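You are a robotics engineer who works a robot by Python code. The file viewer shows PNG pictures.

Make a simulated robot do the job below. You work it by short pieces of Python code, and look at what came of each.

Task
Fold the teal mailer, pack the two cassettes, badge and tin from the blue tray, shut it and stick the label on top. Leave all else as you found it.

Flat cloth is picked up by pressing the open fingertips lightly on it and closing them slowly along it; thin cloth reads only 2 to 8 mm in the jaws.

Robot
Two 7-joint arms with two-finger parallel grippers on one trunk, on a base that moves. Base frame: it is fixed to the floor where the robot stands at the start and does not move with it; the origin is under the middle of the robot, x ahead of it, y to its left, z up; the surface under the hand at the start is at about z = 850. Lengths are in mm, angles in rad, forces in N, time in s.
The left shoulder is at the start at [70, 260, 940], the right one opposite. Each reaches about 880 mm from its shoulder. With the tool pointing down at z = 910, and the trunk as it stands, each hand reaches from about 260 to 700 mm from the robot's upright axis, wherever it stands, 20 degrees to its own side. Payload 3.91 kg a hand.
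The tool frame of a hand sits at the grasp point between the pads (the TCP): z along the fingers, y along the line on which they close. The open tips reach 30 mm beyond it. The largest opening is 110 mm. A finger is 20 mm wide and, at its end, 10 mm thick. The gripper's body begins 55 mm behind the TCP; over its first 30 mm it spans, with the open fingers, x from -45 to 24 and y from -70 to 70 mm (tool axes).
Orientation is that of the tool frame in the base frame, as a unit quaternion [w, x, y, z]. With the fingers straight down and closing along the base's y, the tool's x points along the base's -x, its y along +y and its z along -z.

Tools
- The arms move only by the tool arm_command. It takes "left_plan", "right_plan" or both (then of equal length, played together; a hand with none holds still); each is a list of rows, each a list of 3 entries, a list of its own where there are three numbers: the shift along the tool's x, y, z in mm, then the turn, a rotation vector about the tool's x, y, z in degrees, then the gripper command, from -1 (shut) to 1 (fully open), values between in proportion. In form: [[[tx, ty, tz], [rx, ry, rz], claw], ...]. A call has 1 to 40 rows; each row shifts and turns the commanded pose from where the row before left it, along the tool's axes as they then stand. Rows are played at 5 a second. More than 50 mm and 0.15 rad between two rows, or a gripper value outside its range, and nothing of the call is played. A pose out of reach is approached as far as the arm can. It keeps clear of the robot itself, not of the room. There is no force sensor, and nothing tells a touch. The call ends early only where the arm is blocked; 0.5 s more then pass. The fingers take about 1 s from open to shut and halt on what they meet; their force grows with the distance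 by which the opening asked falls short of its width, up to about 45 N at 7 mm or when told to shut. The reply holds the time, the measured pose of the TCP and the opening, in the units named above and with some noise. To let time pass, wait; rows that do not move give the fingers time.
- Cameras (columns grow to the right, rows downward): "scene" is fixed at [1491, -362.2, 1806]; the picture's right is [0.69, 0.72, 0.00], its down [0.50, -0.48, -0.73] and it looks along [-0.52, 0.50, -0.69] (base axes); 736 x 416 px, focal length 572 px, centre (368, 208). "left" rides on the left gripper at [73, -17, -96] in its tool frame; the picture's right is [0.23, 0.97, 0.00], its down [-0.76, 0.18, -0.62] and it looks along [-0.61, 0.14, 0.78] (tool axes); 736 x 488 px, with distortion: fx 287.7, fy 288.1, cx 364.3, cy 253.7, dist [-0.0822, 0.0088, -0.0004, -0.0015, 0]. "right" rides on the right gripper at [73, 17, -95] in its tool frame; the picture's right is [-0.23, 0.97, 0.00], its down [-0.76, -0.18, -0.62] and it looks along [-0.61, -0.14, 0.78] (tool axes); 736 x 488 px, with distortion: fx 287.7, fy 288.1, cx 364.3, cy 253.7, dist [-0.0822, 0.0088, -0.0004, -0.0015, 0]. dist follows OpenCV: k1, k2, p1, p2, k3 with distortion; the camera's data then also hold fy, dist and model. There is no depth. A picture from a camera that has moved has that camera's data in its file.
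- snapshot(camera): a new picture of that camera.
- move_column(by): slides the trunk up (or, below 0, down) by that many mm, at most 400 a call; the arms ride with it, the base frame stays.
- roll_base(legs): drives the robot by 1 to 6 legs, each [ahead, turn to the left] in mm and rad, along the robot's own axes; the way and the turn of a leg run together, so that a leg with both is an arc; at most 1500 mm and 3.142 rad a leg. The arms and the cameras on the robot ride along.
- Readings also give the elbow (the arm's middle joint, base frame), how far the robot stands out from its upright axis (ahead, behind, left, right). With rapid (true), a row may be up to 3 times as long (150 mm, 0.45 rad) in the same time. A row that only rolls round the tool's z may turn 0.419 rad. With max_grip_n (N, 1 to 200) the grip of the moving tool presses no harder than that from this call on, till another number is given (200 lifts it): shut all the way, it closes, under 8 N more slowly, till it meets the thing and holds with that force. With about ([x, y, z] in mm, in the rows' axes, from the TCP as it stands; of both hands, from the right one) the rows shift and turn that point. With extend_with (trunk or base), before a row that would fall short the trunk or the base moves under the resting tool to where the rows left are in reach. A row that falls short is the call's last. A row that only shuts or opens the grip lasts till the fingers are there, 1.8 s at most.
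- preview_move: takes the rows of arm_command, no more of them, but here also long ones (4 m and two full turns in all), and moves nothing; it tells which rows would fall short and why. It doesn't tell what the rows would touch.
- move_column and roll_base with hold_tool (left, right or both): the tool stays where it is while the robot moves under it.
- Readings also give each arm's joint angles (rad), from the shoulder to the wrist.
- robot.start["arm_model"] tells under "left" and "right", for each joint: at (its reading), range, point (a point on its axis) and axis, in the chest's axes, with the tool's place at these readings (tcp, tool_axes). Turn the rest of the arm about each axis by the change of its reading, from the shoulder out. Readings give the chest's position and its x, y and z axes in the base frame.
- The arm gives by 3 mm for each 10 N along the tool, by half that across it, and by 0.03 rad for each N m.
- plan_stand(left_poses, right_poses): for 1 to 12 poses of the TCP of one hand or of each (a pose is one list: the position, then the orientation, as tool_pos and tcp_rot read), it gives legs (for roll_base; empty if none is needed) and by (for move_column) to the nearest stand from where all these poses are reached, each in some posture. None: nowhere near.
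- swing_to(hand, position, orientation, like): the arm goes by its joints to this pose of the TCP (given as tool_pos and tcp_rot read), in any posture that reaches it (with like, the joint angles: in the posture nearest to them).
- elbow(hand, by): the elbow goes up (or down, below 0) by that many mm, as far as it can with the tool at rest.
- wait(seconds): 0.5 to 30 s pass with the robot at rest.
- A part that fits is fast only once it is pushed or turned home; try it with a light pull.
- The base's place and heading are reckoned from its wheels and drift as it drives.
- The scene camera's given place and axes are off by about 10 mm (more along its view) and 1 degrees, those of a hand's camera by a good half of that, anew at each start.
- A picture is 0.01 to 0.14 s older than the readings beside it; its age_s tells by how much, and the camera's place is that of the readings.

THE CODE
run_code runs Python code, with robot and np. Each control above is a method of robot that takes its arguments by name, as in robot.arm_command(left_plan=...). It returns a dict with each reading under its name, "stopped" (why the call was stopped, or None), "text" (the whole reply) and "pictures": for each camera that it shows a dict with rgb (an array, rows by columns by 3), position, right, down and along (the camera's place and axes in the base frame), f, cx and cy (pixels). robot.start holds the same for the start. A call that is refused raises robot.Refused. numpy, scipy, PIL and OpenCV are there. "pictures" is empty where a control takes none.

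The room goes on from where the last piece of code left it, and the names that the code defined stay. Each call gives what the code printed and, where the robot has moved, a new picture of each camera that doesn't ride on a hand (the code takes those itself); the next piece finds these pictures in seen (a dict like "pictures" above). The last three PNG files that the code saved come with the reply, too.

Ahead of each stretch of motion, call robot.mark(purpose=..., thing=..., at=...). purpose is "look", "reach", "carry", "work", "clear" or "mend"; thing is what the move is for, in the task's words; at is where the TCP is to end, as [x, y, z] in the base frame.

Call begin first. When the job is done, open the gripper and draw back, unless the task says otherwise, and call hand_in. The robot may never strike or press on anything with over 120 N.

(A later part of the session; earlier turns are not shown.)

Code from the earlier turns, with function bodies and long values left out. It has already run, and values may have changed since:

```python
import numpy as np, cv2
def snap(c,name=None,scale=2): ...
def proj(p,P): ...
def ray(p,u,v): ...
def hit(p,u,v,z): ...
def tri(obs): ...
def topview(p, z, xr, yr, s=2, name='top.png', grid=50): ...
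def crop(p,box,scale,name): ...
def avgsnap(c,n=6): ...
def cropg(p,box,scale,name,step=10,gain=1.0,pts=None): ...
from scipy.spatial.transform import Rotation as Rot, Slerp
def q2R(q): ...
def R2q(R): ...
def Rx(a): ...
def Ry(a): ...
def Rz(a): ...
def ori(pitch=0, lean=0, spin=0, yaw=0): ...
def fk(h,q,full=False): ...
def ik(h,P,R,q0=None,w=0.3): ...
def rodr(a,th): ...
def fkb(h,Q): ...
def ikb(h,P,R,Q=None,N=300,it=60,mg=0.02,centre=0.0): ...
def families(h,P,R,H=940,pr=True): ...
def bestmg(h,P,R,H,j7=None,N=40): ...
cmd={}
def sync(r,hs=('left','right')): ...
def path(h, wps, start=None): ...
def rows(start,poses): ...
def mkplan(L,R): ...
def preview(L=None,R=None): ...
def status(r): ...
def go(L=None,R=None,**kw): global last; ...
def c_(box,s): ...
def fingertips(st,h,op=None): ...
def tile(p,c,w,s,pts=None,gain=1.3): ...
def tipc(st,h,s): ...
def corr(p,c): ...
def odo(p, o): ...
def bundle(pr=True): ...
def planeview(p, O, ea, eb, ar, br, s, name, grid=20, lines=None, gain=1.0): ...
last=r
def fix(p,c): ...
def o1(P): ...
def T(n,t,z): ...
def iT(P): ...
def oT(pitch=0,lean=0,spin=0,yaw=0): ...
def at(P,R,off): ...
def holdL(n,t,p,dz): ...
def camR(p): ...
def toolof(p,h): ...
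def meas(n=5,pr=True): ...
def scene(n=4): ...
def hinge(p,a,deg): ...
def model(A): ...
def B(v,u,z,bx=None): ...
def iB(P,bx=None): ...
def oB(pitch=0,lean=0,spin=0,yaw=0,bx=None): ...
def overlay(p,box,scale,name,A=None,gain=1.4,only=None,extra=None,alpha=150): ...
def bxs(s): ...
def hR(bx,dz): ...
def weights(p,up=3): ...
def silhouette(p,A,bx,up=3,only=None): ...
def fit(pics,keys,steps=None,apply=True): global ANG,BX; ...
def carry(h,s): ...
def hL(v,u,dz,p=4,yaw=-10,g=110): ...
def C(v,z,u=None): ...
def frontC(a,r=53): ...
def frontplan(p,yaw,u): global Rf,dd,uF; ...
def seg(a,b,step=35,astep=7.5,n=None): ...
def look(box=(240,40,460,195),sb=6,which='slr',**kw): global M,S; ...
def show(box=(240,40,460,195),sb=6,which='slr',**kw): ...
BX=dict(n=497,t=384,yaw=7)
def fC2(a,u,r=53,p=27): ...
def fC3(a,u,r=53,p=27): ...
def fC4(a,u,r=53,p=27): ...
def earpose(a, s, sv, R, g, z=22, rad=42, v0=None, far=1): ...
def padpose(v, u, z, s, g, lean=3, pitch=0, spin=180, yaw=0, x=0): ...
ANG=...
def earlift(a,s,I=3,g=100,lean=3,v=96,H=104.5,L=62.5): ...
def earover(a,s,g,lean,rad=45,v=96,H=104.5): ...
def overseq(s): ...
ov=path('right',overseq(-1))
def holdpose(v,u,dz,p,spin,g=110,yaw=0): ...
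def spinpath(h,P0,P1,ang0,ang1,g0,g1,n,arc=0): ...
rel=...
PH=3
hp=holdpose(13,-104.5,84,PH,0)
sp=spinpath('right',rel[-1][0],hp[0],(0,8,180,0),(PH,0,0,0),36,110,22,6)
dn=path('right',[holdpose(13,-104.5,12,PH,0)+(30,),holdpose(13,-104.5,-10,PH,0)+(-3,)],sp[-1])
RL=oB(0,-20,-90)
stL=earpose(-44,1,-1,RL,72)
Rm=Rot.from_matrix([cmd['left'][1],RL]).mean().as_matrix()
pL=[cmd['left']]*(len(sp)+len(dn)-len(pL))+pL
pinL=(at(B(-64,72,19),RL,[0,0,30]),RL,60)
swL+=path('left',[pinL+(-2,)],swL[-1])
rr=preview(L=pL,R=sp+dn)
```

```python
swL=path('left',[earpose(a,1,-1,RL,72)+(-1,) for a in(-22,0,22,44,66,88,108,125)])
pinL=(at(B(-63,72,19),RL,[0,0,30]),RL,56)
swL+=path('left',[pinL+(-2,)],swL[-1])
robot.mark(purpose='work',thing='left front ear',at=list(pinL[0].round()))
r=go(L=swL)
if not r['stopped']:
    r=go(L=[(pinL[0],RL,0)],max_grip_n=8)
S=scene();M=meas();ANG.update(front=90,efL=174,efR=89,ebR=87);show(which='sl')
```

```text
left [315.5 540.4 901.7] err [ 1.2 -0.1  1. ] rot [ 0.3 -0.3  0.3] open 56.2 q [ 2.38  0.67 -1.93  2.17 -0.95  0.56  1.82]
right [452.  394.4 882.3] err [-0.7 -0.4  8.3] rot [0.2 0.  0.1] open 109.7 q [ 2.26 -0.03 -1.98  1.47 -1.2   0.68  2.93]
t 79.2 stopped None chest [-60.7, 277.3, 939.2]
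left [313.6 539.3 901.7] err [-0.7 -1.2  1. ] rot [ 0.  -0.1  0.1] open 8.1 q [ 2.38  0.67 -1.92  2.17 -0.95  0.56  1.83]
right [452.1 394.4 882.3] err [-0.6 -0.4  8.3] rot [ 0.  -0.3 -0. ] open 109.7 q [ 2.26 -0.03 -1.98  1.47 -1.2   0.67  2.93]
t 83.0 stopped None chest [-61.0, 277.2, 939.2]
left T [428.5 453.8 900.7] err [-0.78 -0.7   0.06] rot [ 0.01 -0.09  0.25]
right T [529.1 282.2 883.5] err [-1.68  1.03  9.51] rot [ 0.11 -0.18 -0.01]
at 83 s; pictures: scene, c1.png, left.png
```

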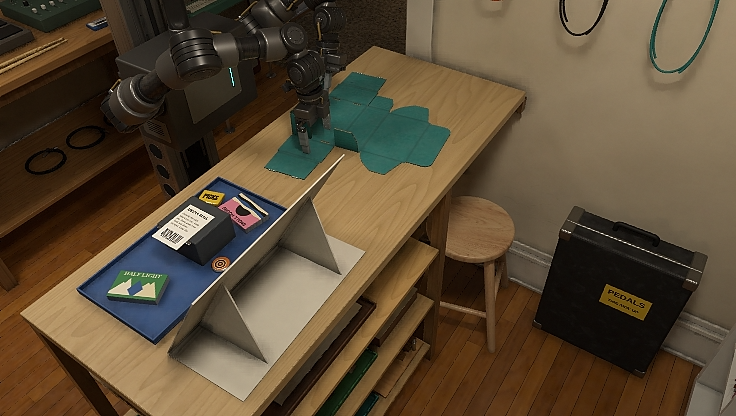

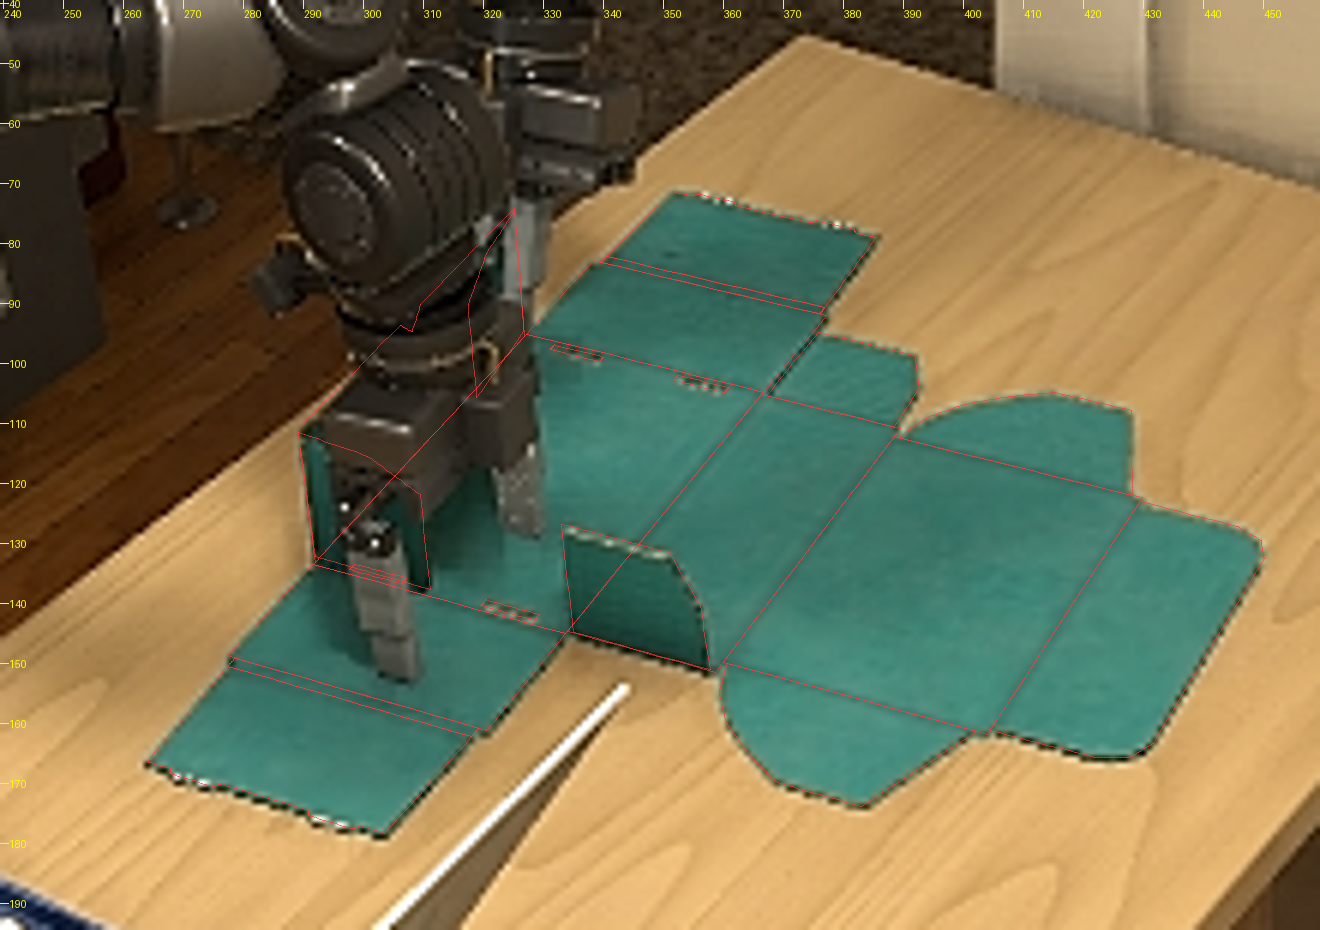

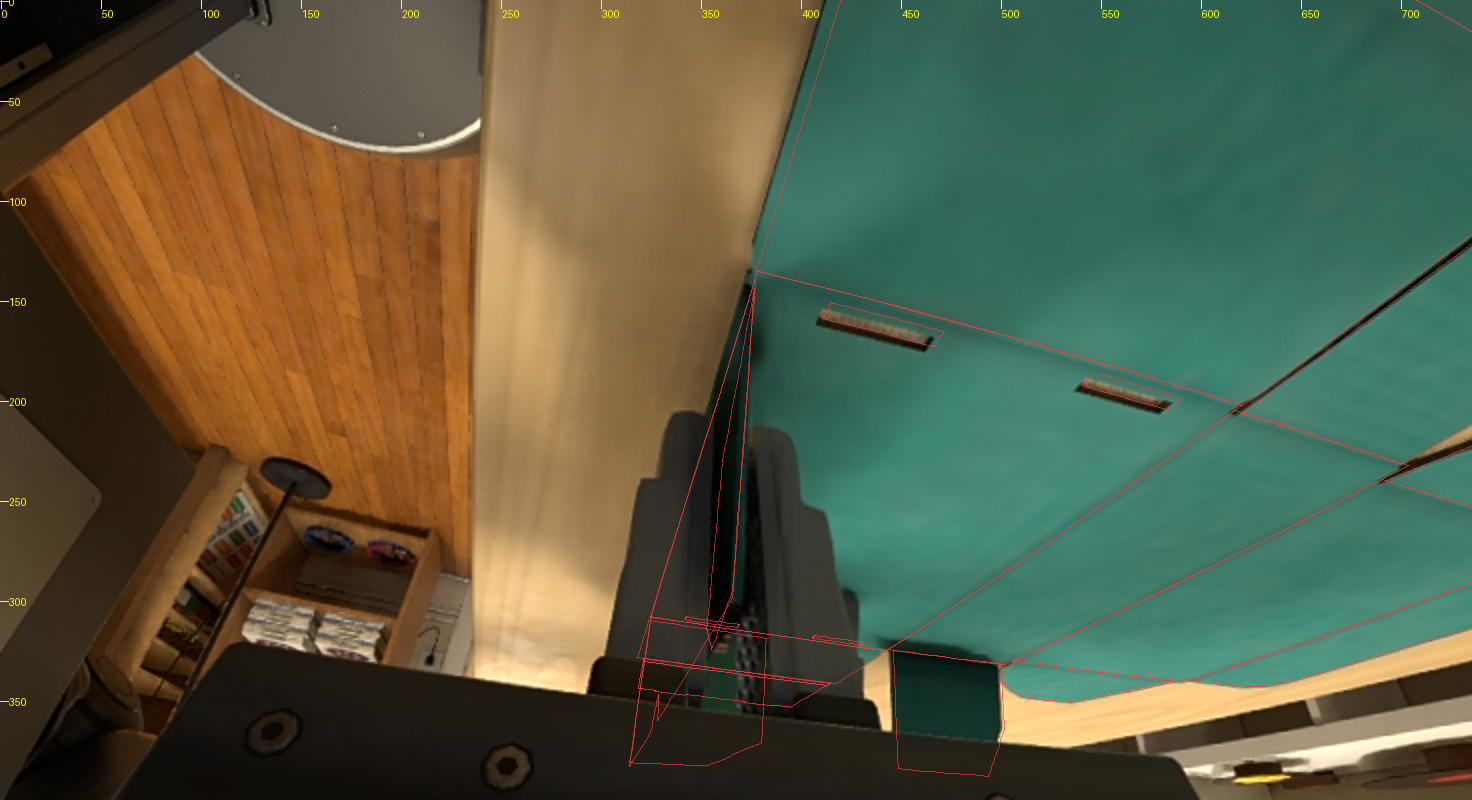

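```python
rel=path('left',[(pinL[0],RL,40,-2),earpose(118,1,-1,RL,72)+(-2,),earpose(92,1,-1,RL,72)+(-1,),earpose(62,1,-1,RL,72)+(-1,)])
tg=padpose(96,175,22,1,100)
def Rint(A,Bb,s): return A@Rot.from_rotvec(s*Rot.from_matrix(A.T@Bb).as_rotvec()).as_matrix()
tr=path('left',[(B(-78,175,112),Rint(RL,tg[1],.25),75),(B(35,145,112),Rint(RL,tg[1],.7),92),tg,padpose(96,175,4,1,100)+(-1,),padpose(96,174,-4.3,1,100)+(-2,)],rel[-1])
rr=preview(L=rel+tr)
if 'every row' in rr['text']:
    robot.mark(purpose='clear',thing='left front ear',at=list(rel[-1][0].round()))
    r=go(L=rel,max_grip_n=200)
    robot.mark(purpose='reach',thing='left back ear',at=list(tr[-1][0].round()))
    r=go(L=tr)
    S=scene();M=meas();ANG.update(front=79,efL=90);fit([S],['n','t','yaw']);show(which='sl')
    print(iB(M['left'][0]+M['left'][1]@[0,-50,30]).round(1))
```

```text
every row is in reach
left [275.8 592.  898.8] err [ 1.2 -1.1 -1.5] rot [ 0.  -0.5  0.2] open 72.4 q [ 2.45  0.85 -1.96  2.27 -1.02  0.59  1.73]
right [452.2 394.4 882.3] err [-0.5 -0.4  8.3] rot [ 0.3 -0.1 -0. ] open 109.7 q [ 2.26 -0.03 -1.98  1.47 -1.2   0.67  2.93]
t 85.2 stopped None chest [-59.9, 277.5, 941.8]
left [446.  640.2 883.8] err [ 0.5 -0.   2. ] rot [ 0.2  0.  -0.2] open 99.8 q [ 2.3   0.34 -2.28  1.48 -1.16  0.74 -0.37]
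right [452.2 394.4 882.3] err [-0.5 -0.4  8.3] rot [ 0.1 -0.1 -0.1] open 109.7 q [ 2.26 -0.03 -1.98  1.47 -1.2   0.67  2.93]
t 89.1 stopped None chest [-60.1, 277.4, 941.9]
left T [581.2 522.4 883.4] err [1.36 0.66 1.59] rot [ 0.2  -0.09 -0.14]
right T [529.2 282.2 883.5] err [-1.6   1.05  9.48] rot [ 0.11 -0.15 -0.05]
{'n': np.float64(504.8), 't': np.float64(381.6), 'yaw': np.float64(8.9)}
[ 97.5 175.7  -2.6]
at 89 s; pictures: scene, c1.png, left.png
```

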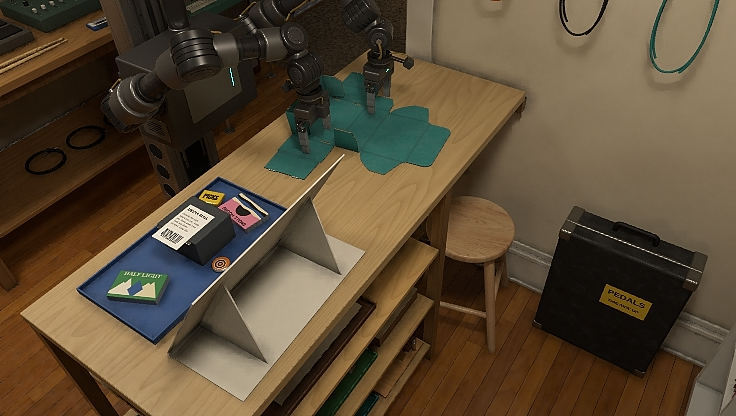

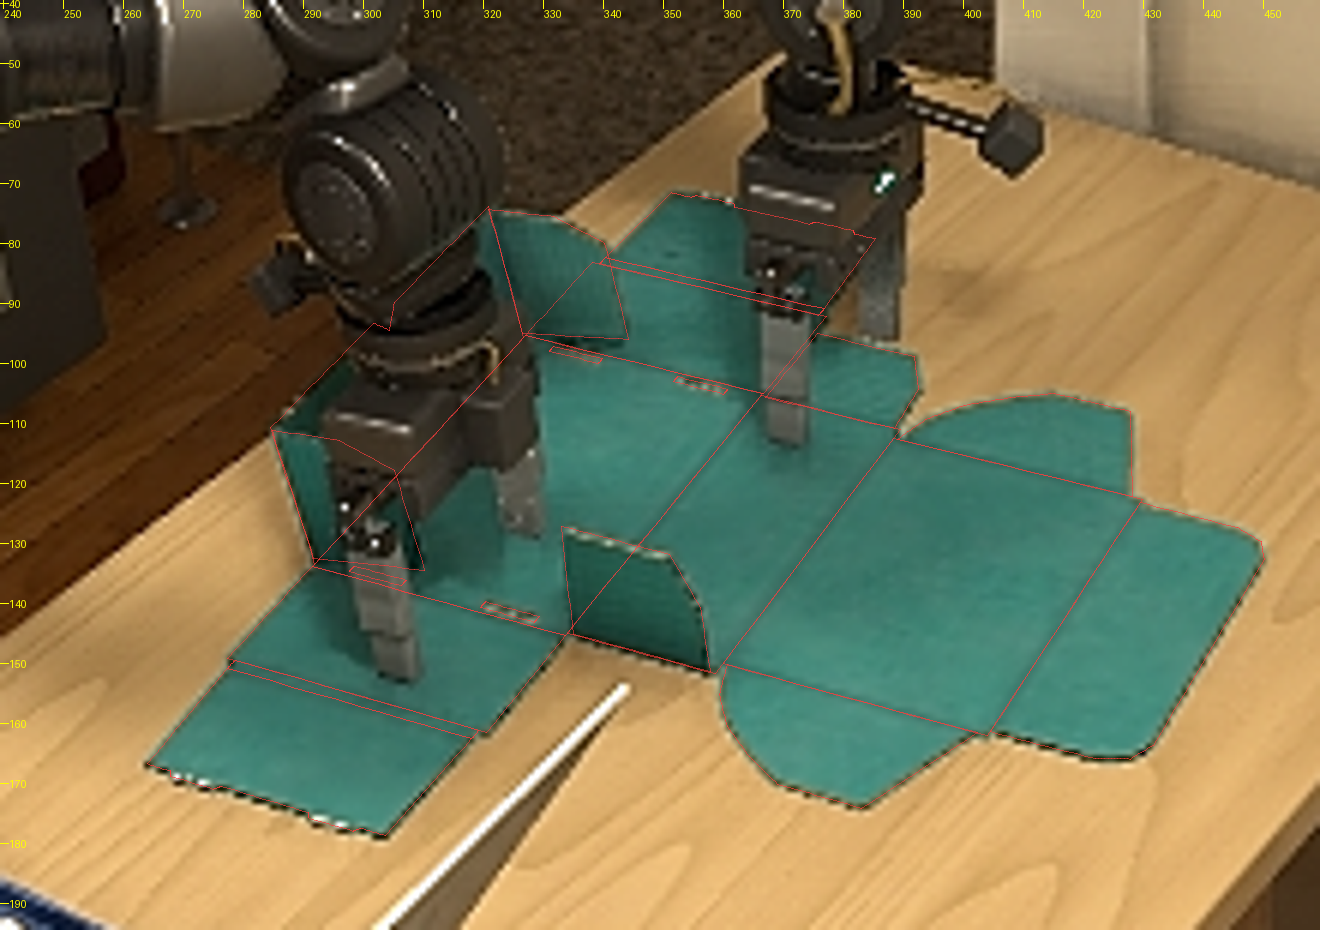

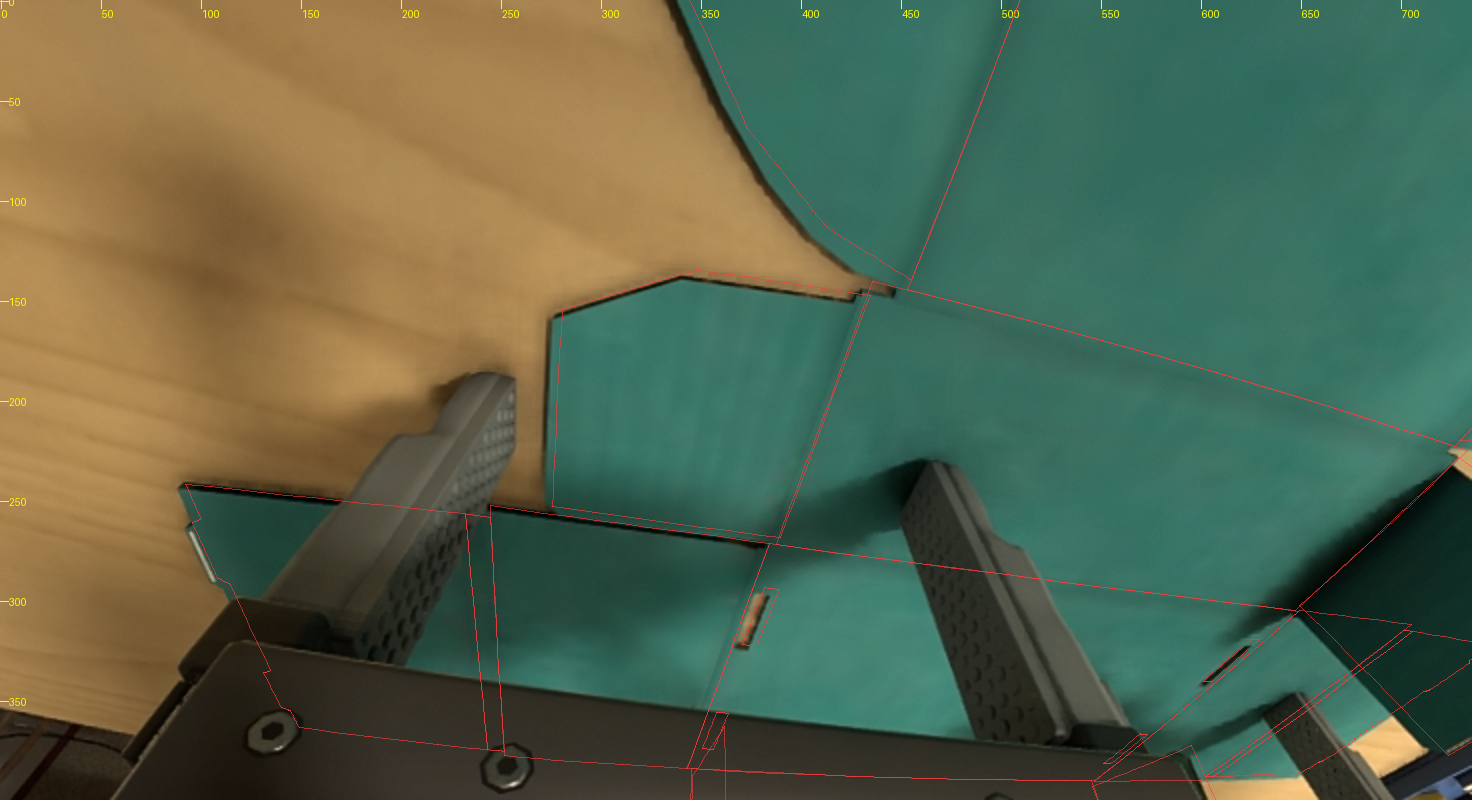

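```python
BX['t']=383.2
lift=path('left',[earlift(0,1,0)+(-1,),earlift(0,1,2.7)+(-1,)]+[earlift(a,1,2.7)+(-1,) for a in(0,4,10,18,27)])
ov=path('left',overseq(1),lift[-1])
robot.mark(purpose='work',thing='left back ear',at=list(ov[-1][0].round()))
r=go(L=lift)
S=scene();M=meas();ANG['ebL']=27;show(which='sl')
```

```text
left [452.5 627.9 911.2] err [0.7 1.8 1.7] rot [0.7 0.  0.2] open 100.1 q [ 2.34  0.28 -2.28  1.41 -1.2   0.8  -0.4 ]
right [452.2 394.4 882.3] err [-0.5 -0.4  8.3] rot [ 0. -0. -0.] open 109.7 q [ 2.26 -0.03 -1.98  1.47 -1.2   0.67  2.93]
t 90.9 stopped None chest [-60.2, 277.8, 941.8]
left T [583.8 508.6 911.4] err [1.07 2.04 1.87] rot [ 0.58 -0.05  0.23]
right T [529.2 282.2 883.4] err [-1.54  1.    9.45] rot [ 0.1  -0.13 -0.06]
at 91 s; pictures: scene, c1.png, left.png
```

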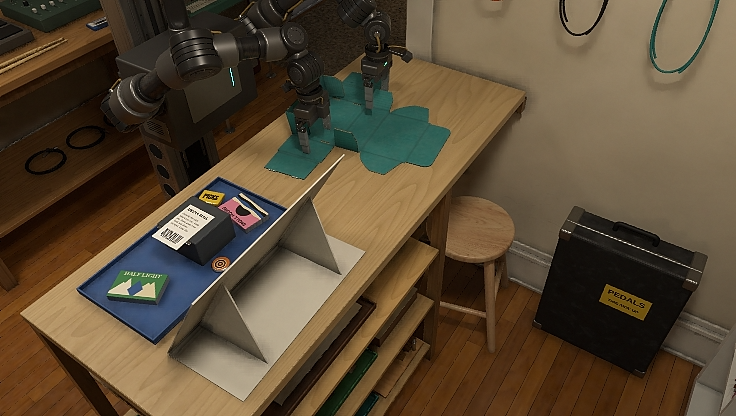

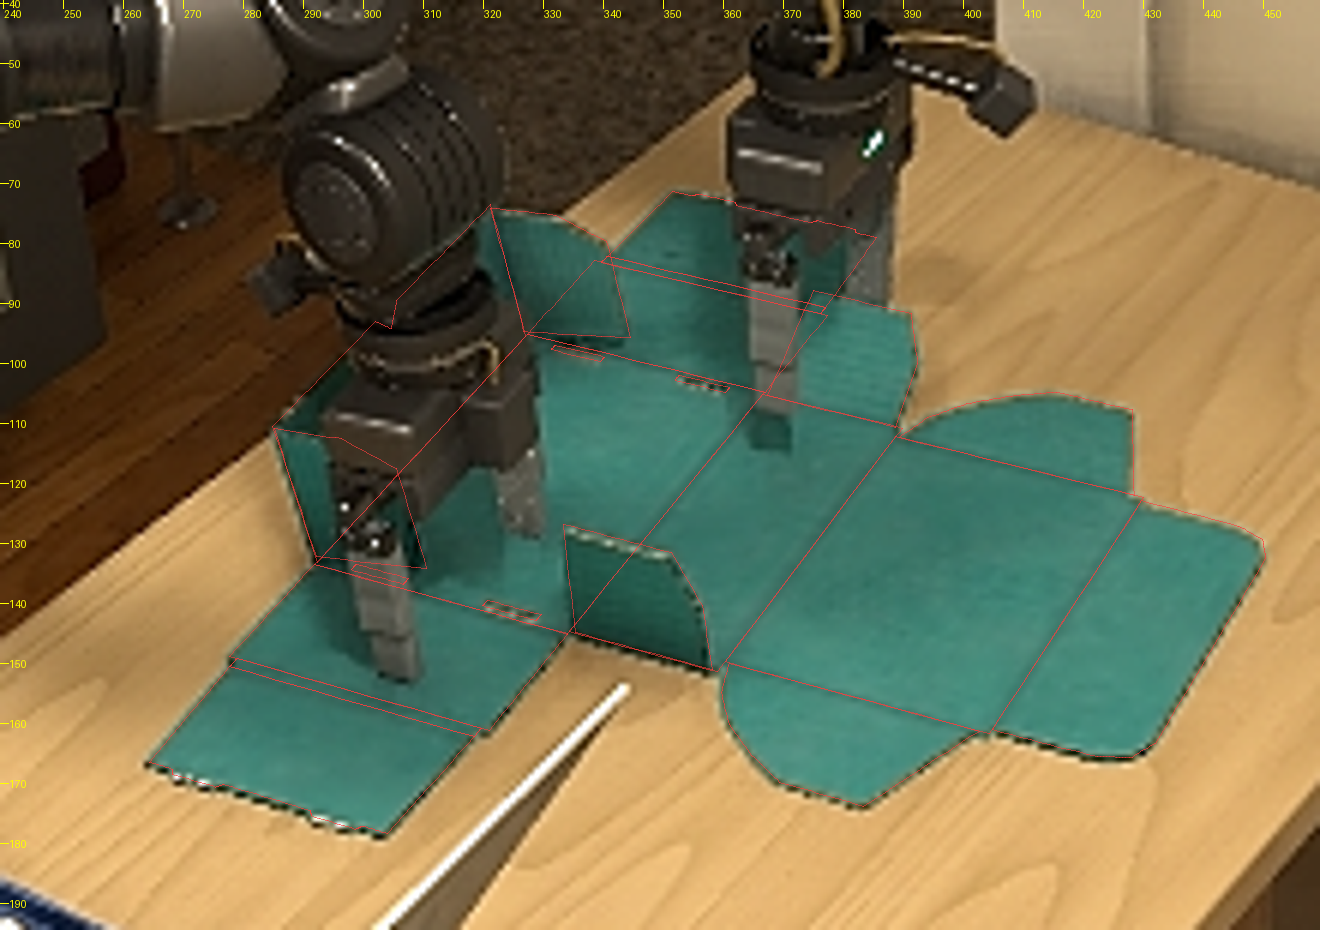

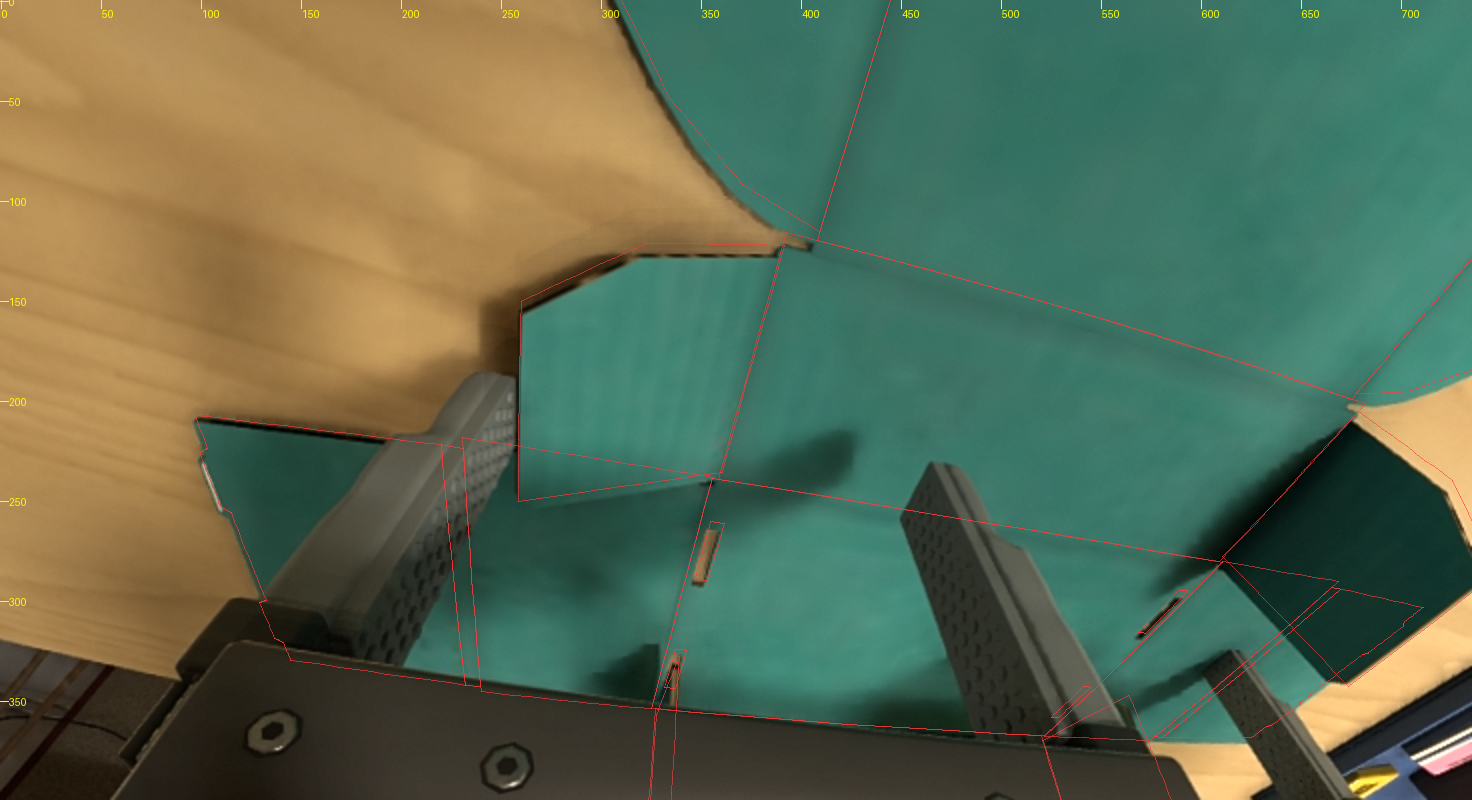

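```python
BX['n']=503.2
ov=path('left',overseq(1))
def wallgrip(th,p,g,r_=56,e=44,u=104.0):
    t=np.radians(th);v=66.7+r_*np.cos(t)-e*np.sin(t);z=-1.5+r_*np.sin(t)+e*np.cos(t)
    R=oB(p,0,180);return (at(B(v,u,z),R,[0,0,20]),R,g)
rel=path('left',[earover(a,1,g,l)+(-1,) for a,g,l in((155,32,8),(130,32,8),(105,32,7))]+[wallgrip(0,-18,24)+(-3,)],ov[-1])
ths=[4,11,19,27,35,43,51,60,68,76,82,87]
up=path('left',[wallgrip(t,min(42,t-18),0)+(-1,) for t in ths],rel[-1])
rr=preview(L=ov+rel+up)
if 'every row' in rr['text']:
    r=go(L=ov)
    M=meas();overlay(M['left'][2],(0,0,736,400),2,'c2.png',A=dict(ANG,ebL=175))
    robot.mark(purpose='reach',thing='left back ear',at=list(rel[-1][0].round()))
    r=go(L=rel)
    S=scene();M=meas();ANG['ebL']=87;show(which='sl')
```

```text
left hand would fall short: row 16, 17 (row 16: joint 3 at its end (1 is at the shoulder); short by 4.0 mm and 0.035 rad; another posture of the arm reaches the last pose; with extend_with the robot looks for a place from which the rows are in reach)
at 91 s; pictures: scene
```

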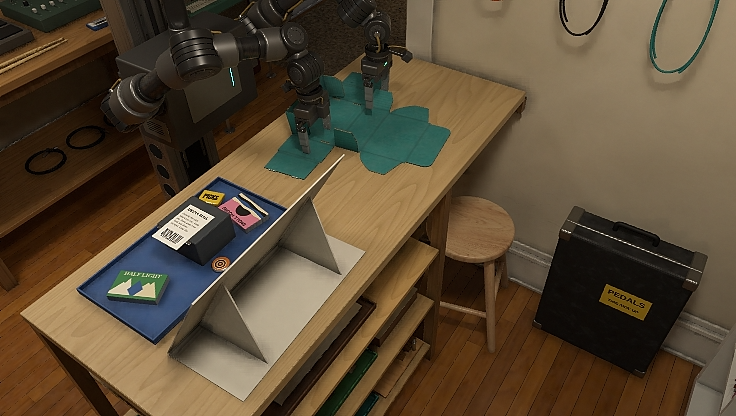

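```python
for p0 in (-13,-9,-5):
    rel=path('left',[earover(a,1,g,l)+(-1,) for a,g,l in((155,32,8),(130,32,8),(105,32,7))]+[wallgrip(0,p0,24)+(-3,)],ov[-1])
    up=path('left',[wallgrip(t,min(42,t+p0),0)+(-1,) for t in ths],rel[-1])
    print(p0,end=' ');rr=preview(L=ov+rel+up)
```

```text
-13 left hand would fall short: row 17 (row 17: joint 3, 5 at its end (1 is at the shoulder); short by 11.0 mm and 0.07 rad; another posture of the arm reaches the last pose; with extend_with the robot looks for a place from which the rows are in reach)
-9 left hand would fall short: row 17 (row 17: joint 3, 5 at its end (1 is at the shoulder); short by 3.0 mm and 0.017 rad; another posture of the arm reaches the last pose; with extend_with the robot looks for a place from which the rows are in reach)
-5 every row is in reach
at 91 s; pictures: scene
```

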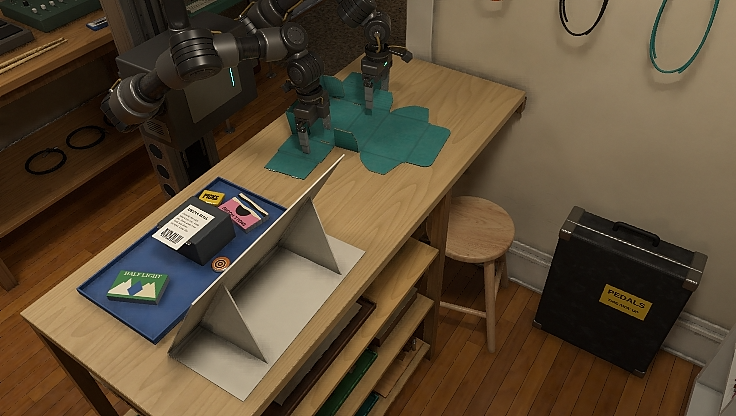

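```python
p0=-4
rel=path('left',[earover(a,1,g,l)+(-1,) for a,g,l in((155,32,8),(130,32,8),(105,32,7))]+[wallgrip(0,p0,24)+(-2,)],ov[-1])
r=go(L=ov)
M=meas();overlay(M['left'][2],(0,0,736,400),2,'c2.png',A=dict(ANG,ebL=175))
robot.mark(purpose='reach',thing='left back ear',at=list(rel[-1][0].round()))
r=go(L=rel)
r=go(L=[wallgrip(0,p0,0)],max_grip_n=25)
S=scene();M=meas();ANG['ebL']=90;show(which='sl')
```

```text
left [473.4 569.  891.4] err [-0.   0.5  2.1] rot [ 0.1 -0.2  0. ] open 32.2 q [ 2.25  0.25 -2.15  1.41 -1.14  0.75 -0.27]
right [452.2 394.4 882.3] err [-0.5 -0.4  8.3] rot [ 0. -0. -0.] open 109.7 q [ 2.26 -0.03 -1.98  1.47 -1.2   0.67  2.93]
t 93.6 stopped None chest [-60.0, 277.5, 941.8]
left T [590.7 446.  891.6] err [0.09 0.47 2.34] rot [ 0.19 -0.08 -0.07]
right T [529.2 282.2 883.4] err [-1.56  1.    9.43] rot [ 0.11 -0.12 -0.07]
left [480.4 630.4 918. ] err [ 2.  -0.5  2. ] rot [ 0.1 -0.   0.2] open 24.3 q [ 2.29  0.09 -2.47  1.12 -1.26  1.04 -0.62]
right [452.2 394.4 882.3] err [-0.5 -0.4  8.3] rot [ 0. -0. -0.] open 109.7 q [ 2.26 -0.03 -1.98  1.47 -1.2   0.67  2.93]
t 95.2 stopped None chest [-60.0, 277.4, 941.8]
left [480.2 630.7 918.2] err [ 1.8 -0.2  2.2] rot [ 0.1 -0.2 -0. ] open 0.0 q [ 2.29  0.1  -2.46  1.13 -1.26  1.03 -0.61]
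right [452.2 394.4 882.3] err [-0.5 -0.4  8.3] rot [ 0. -0. -0.] open 109.7 q [ 2.26 -0.03 -1.98  1.47 -1.2   0.67  2.93]
t 96.6 stopped None chest [-60.0, 277.5, 941.8]
left T [611.4 506.  916.6] err [1.71 0.9  0.65] rot [ 0.14 -0.31  0.14]
right T [529.2 282.2 883.5] err [-1.56  1.    9.53] rot [ 0.11 -0.12 -0.07]
at 97 s; pictures: scene, c2.png, c1.png, left.png
```

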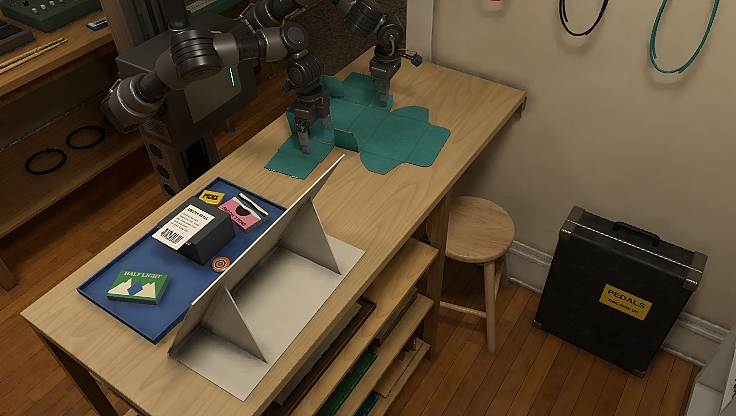

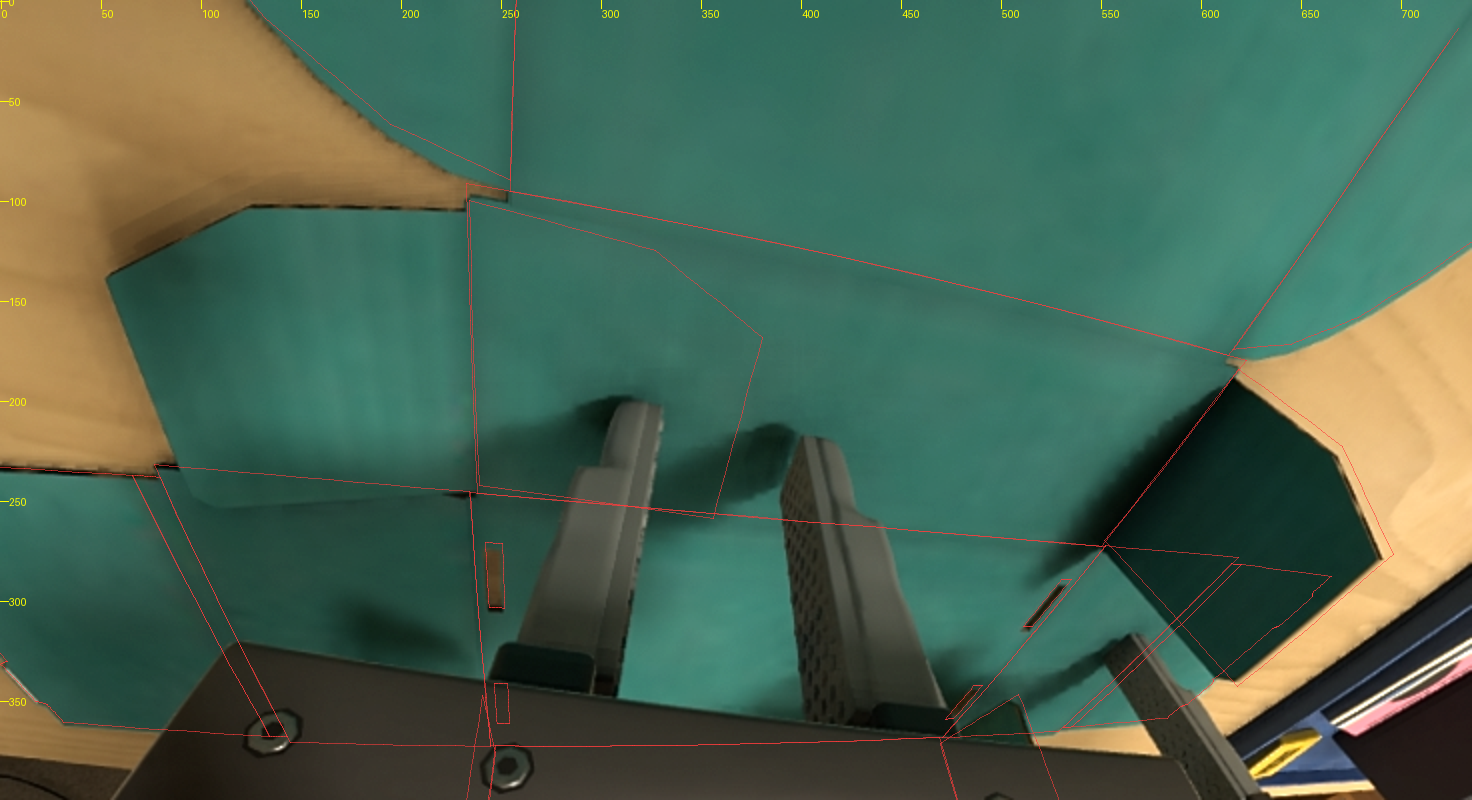

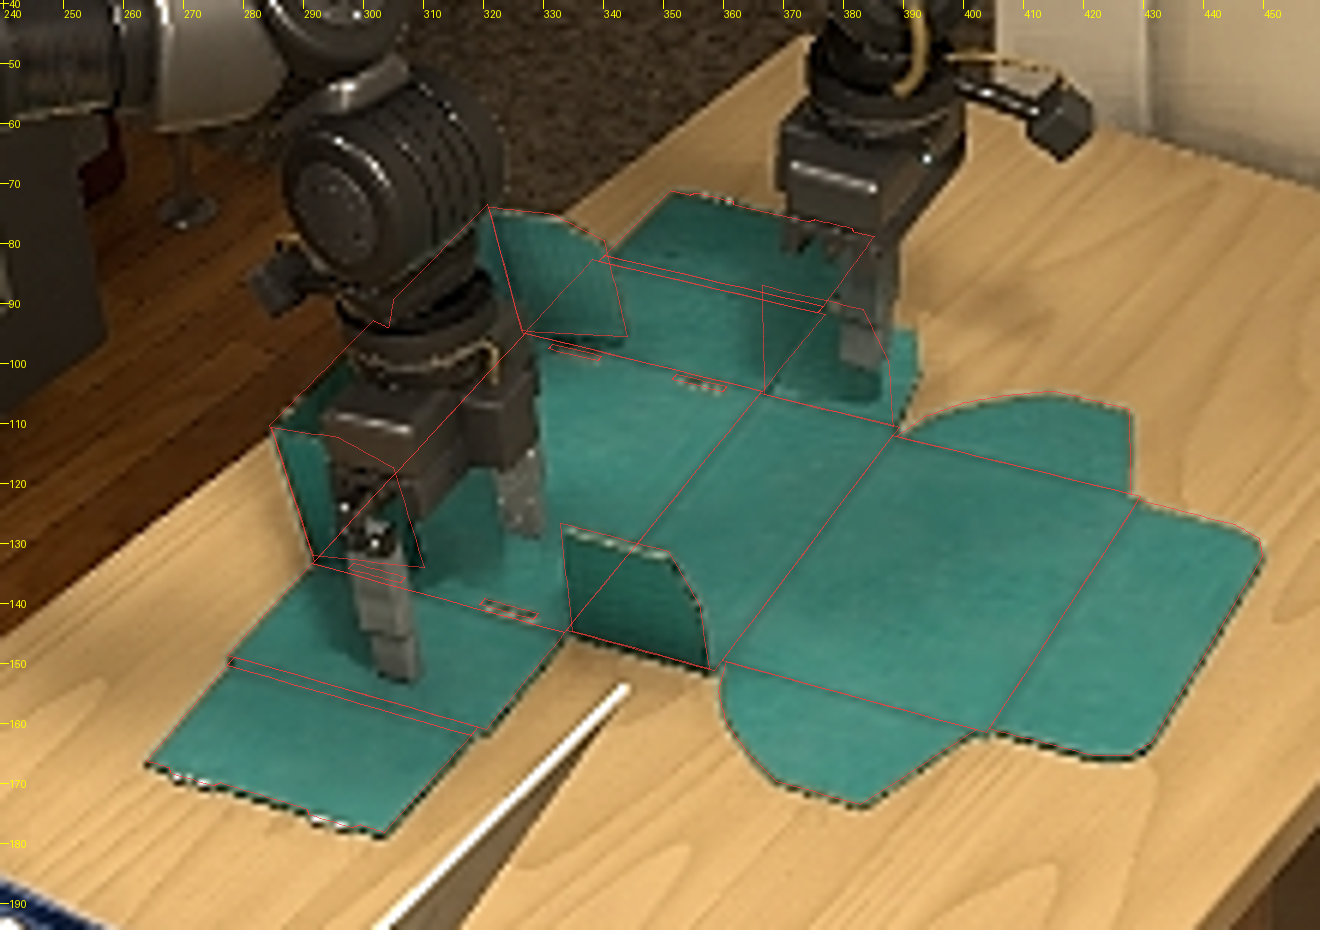

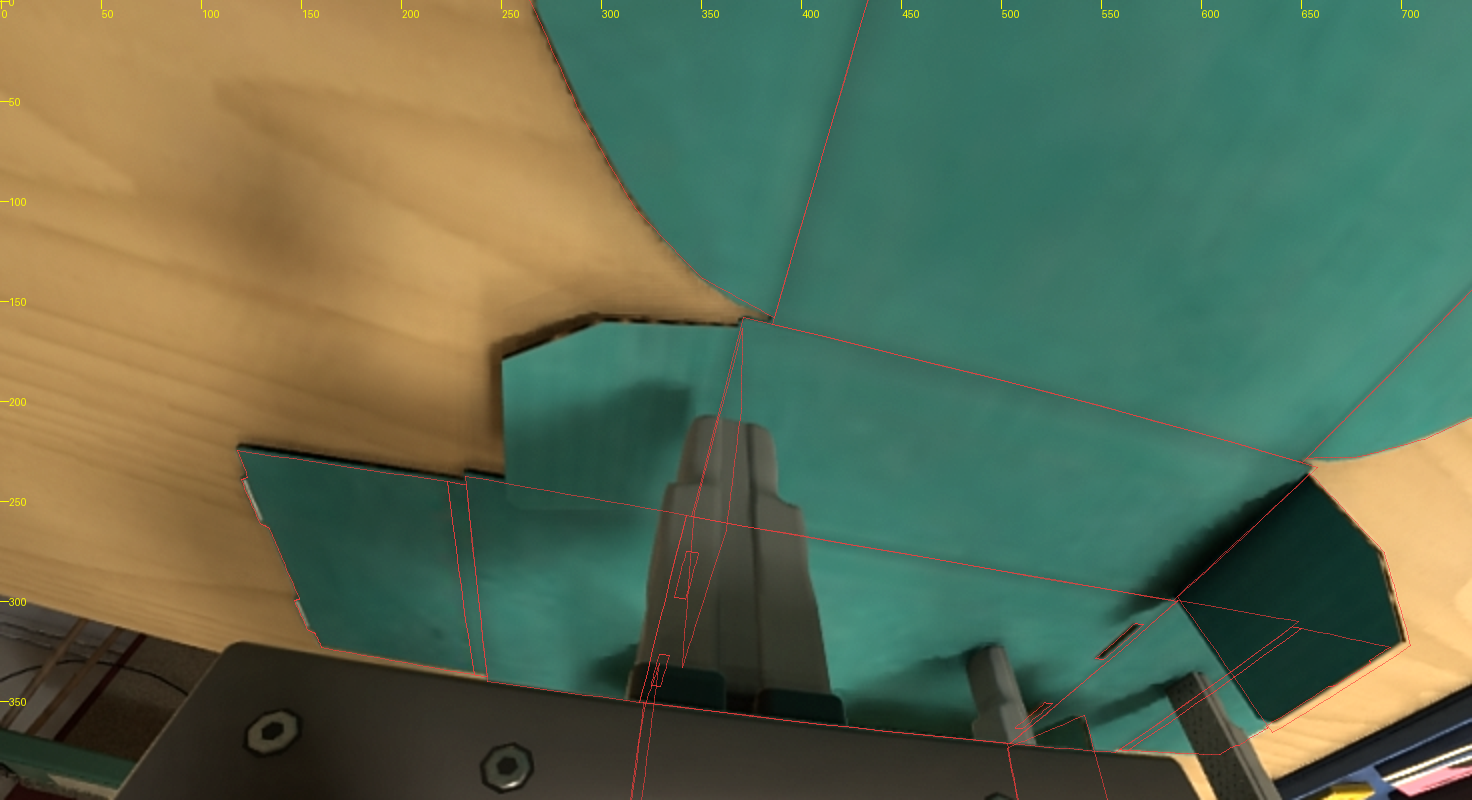

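```python
ANG['ebL']=20;fit([M['left'][2]],['ebL'])
def earlift2(a,s,I,g,dep,lean=4,v=96,H=104.5,L=62.5):
    t=np.radians(a);u=H+L*np.cos(t)+1.5*np.sin(t)-I-dep*np.tan(np.radians(lean));z=-1.5+L*np.sin(t)-1.5*np.cos(t)-dep
    return padpose(v,s*u,z,s,g,lean)
pre=path('left',[padpose(98,172,34,1,60,4)+(-3,),padpose(96,171,5,1,70,4)+(-2,)])
lf=path('left',[earlift2(a,1,2,g,d)+(-1,) for a,g,d in((20,70,13),(27,70,13),(36,68,13),(46,64,13),(57,58,13))]+[padpose(96,121,41,1,50,5)+(-1,),earover(90,1,40,6)+(-1,)],pre[-1])
robot.mark(purpose='mend',thing='left back ear',at=list(lf[-1][0].round()))
r=go(L=pre+lf,max_grip_n=200)
S=scene();M=meas();ANG['ebL']=90;show(which='sl')
```

```text
{'ebL': np.float64(12.2)}
left [459.3 605.6 928.8] err [ 1.4 -1.1 -0.1] rot [ 0.3 -0.1 -0.1] open 40.1 q [ 2.35  0.26 -2.24  1.38 -1.2   0.85 -0.38]
right [452.2 394.4 882.3] err [-0.5 -0.4  8.3] rot [ 0. -0. -0.] open 109.7 q [ 2.26 -0.03 -1.98  1.47 -1.2   0.67  2.93]
t 99.4 stopped None chest [-59.6, 277.1, 940.0]
left T [583.8 485.6 928.4] err [-0.41 -0.65 -0.53] rot [ 0.24 -0.08  0.07]
right T [529.2 282.1 883.4] err [-1.54  0.97  9.44] rot [ 0.1  -0.13 -0.08]
at 99 s; pictures: scene, c1.png, left.png
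```

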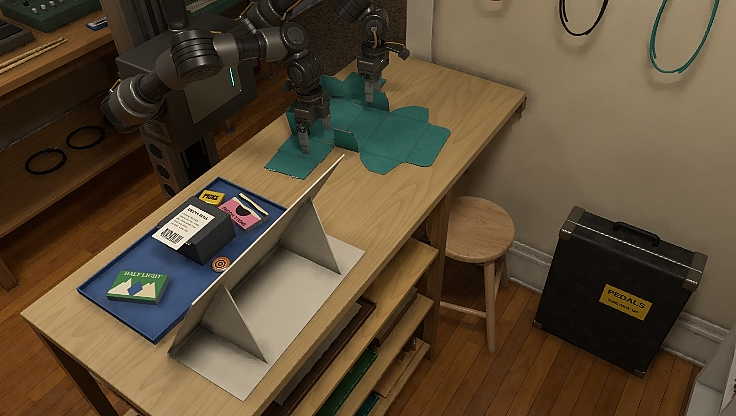

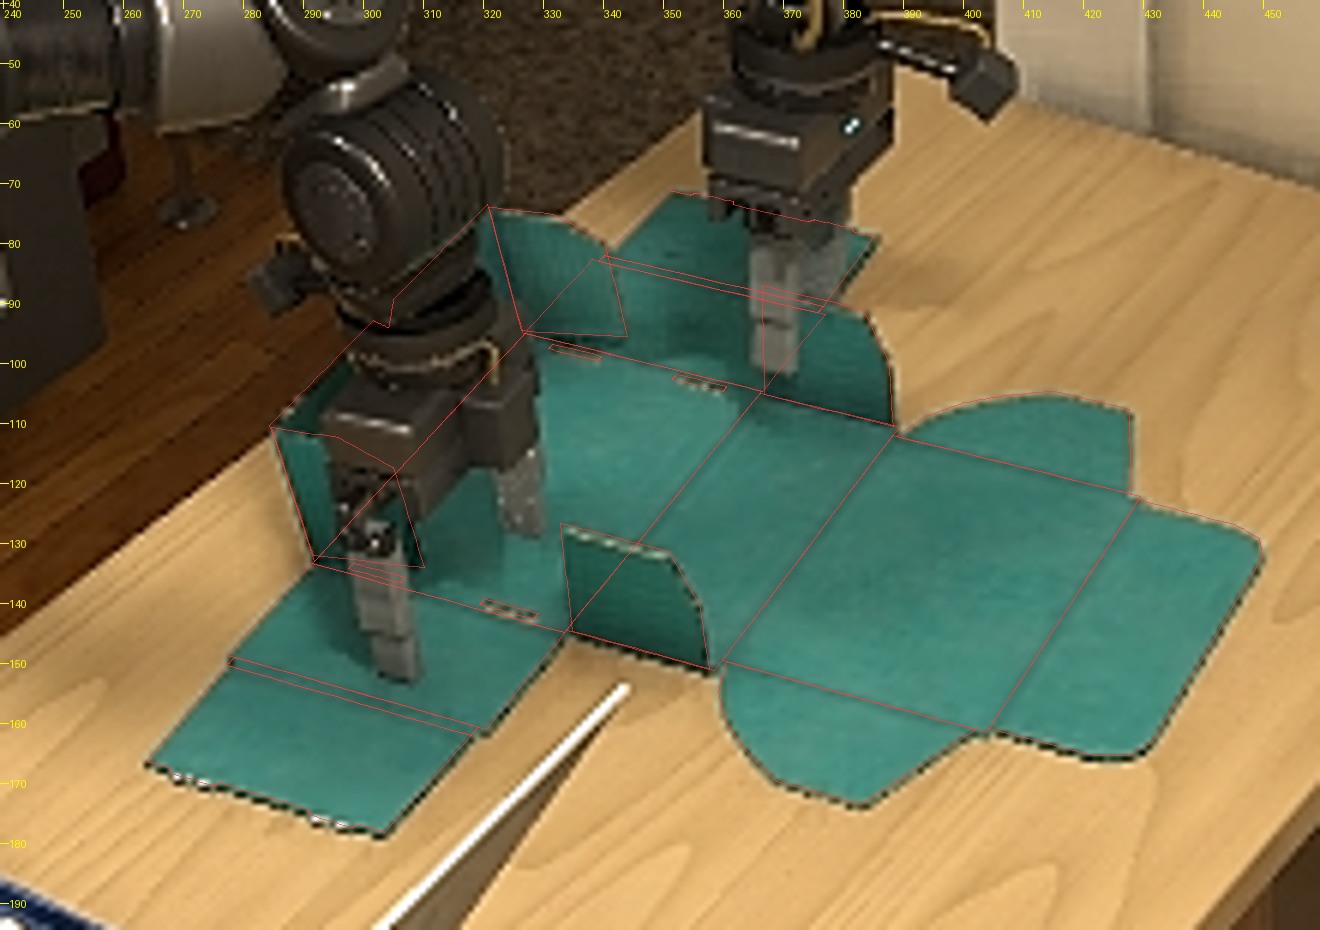

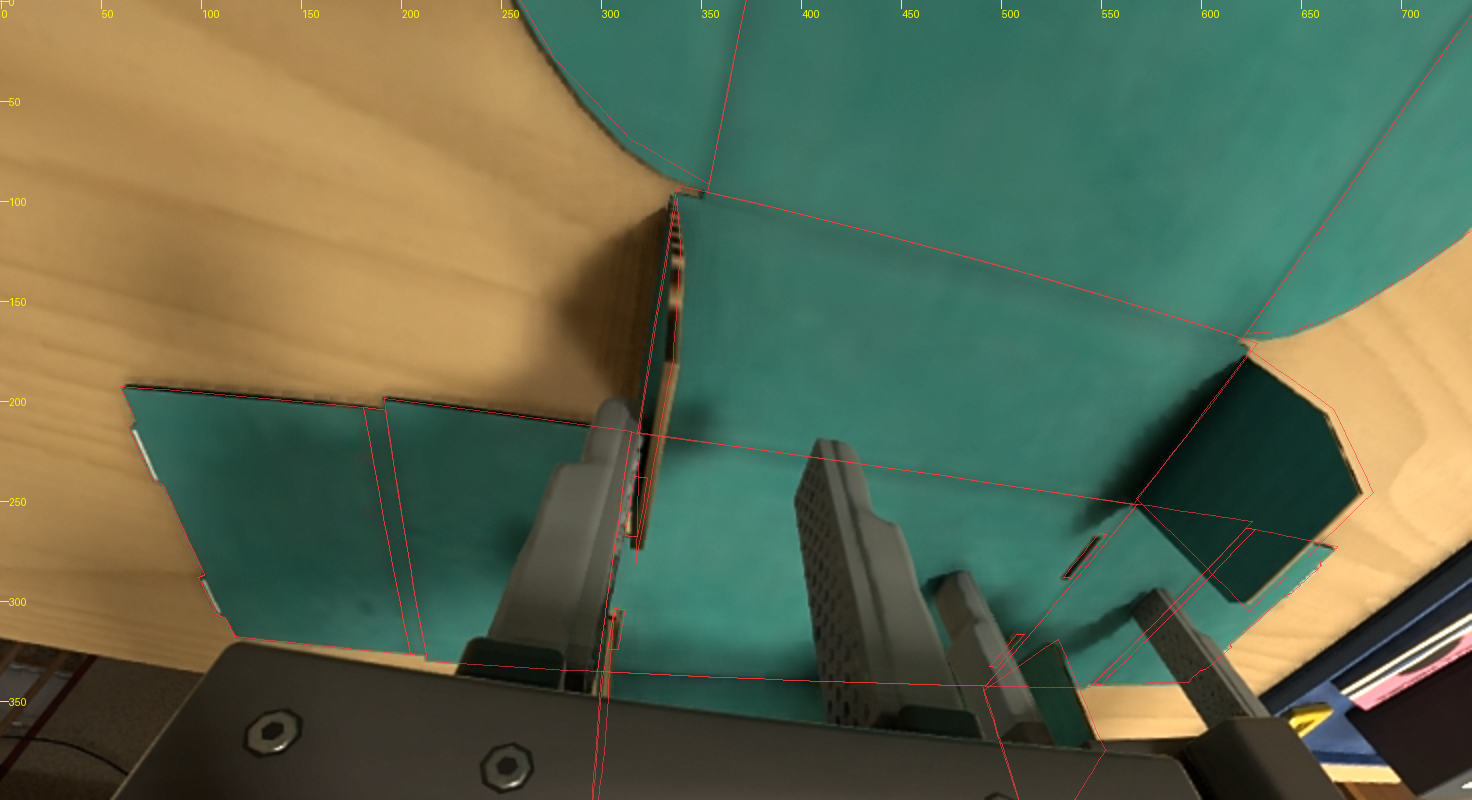

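```python
def hinge(p,a,deg):
    p=np.array(p,float)+[0,0,-1.5]
    R=Rot.from_rotvec(np.array(a,float)*np.radians(deg)).as_matrix();M=np.eye(4);M[:3,:3]=R;M[:3,3]=p-R@p;return M
ov=path('left',[earover(a,1,g,l)+(-1,) for a,g,l in((110,34,7),(130,32,8),(148,32,8),(162,32,8),(171,32,8),(176.5,32,8))])
rel=path('left',[earover(a,1,g,l)+(-1,) for a,g,l in((155,32,8),(130,32,8),(105,32,7))]+[wallgrip(0,p0,24)+(-2,)],ov[-1])
robot.mark(purpose='work',thing='left back ear',at=list(ov[-1][0].round()))
r=go(L=ov)
M=meas();overlay(M['left'][2],(0,0,736,400),2,'c2.png',A=dict(ANG,ebL=175))
robot.mark(purpose='reach',thing='left back ear',at=list(rel[-1][0].round()))
r=go(L=rel)
r=go(L=[wallgrip(0,p0,0)],max_grip_n=25)
S=scene();M=meas();ANG['ebL']=90;show(which='sl')
```

```text
left [473.  568.7 890.7] err [-0.5  0.3  1.7] rot [ 0.3 -0.1  0. ] open 32.4 q [ 2.25  0.25 -2.15  1.41 -1.14  0.75 -0.26]
right [452.2 394.4 882.3] err [-0.5 -0.4  8.3] rot [ 0.3 -0.1 -0. ] open 109.7 q [ 2.26 -0.03 -1.98  1.47 -1.2   0.67  2.93]
t 100.8 stopped None chest [-59.9, 277.2, 940.1]
left T [591.3 445.6 891.2] err [0.66 0.07 2.28] rot [ 0.33 -0.14  0.05]
right T [529.2 282.2 883.5] err [-1.57  1.01  9.51] rot [ 0.11 -0.18 -0.08]
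left [478.2 631.3 916.9] err [-0.2  0.4  0.9] rot [-0.2 -0.1 -0.3] open 24.2 q [ 2.29  0.1  -2.46  1.12 -1.26  1.03 -0.62]
right [452.2 394.4 882.3] err [-0.5 -0.4  8.3] rot [ 0.2  0.  -0. ] open 109.7 q [ 2.26 -0.03 -1.98  1.47 -1.2   0.67  2.93]
t 102.5 stopped None chest [-59.7, 277.1, 940.1]
left [478.6 630.6 917.2] err [ 0.2 -0.3  1.2] rot [ 0.2 -0.2 -0.3] open 2.3 q [ 2.29  0.1  -2.46  1.13 -1.26  1.03 -0.61]
right [452.2 394.4 882.3] err [-0.5 -0.4  8.3] rot [ 0.2  0.  -0. ] open 109.7 q [ 2.26 -0.03 -1.98  1.47 -1.2   0.67  2.93]
t 104.1 stopped None chest [-59.6, 277.2, 940.0]
left T [609.5 505.5 915.9] err [-0.22  0.38 -0.06] rot [ 0.05 -0.35 -0.18]
right T [529.2 282.1 883.5] err [-1.58  0.97  9.51] rot [ 0.1  -0.11 -0.08]
at 104 s; pictures: scene, c2.png, c1.png, left.png
```

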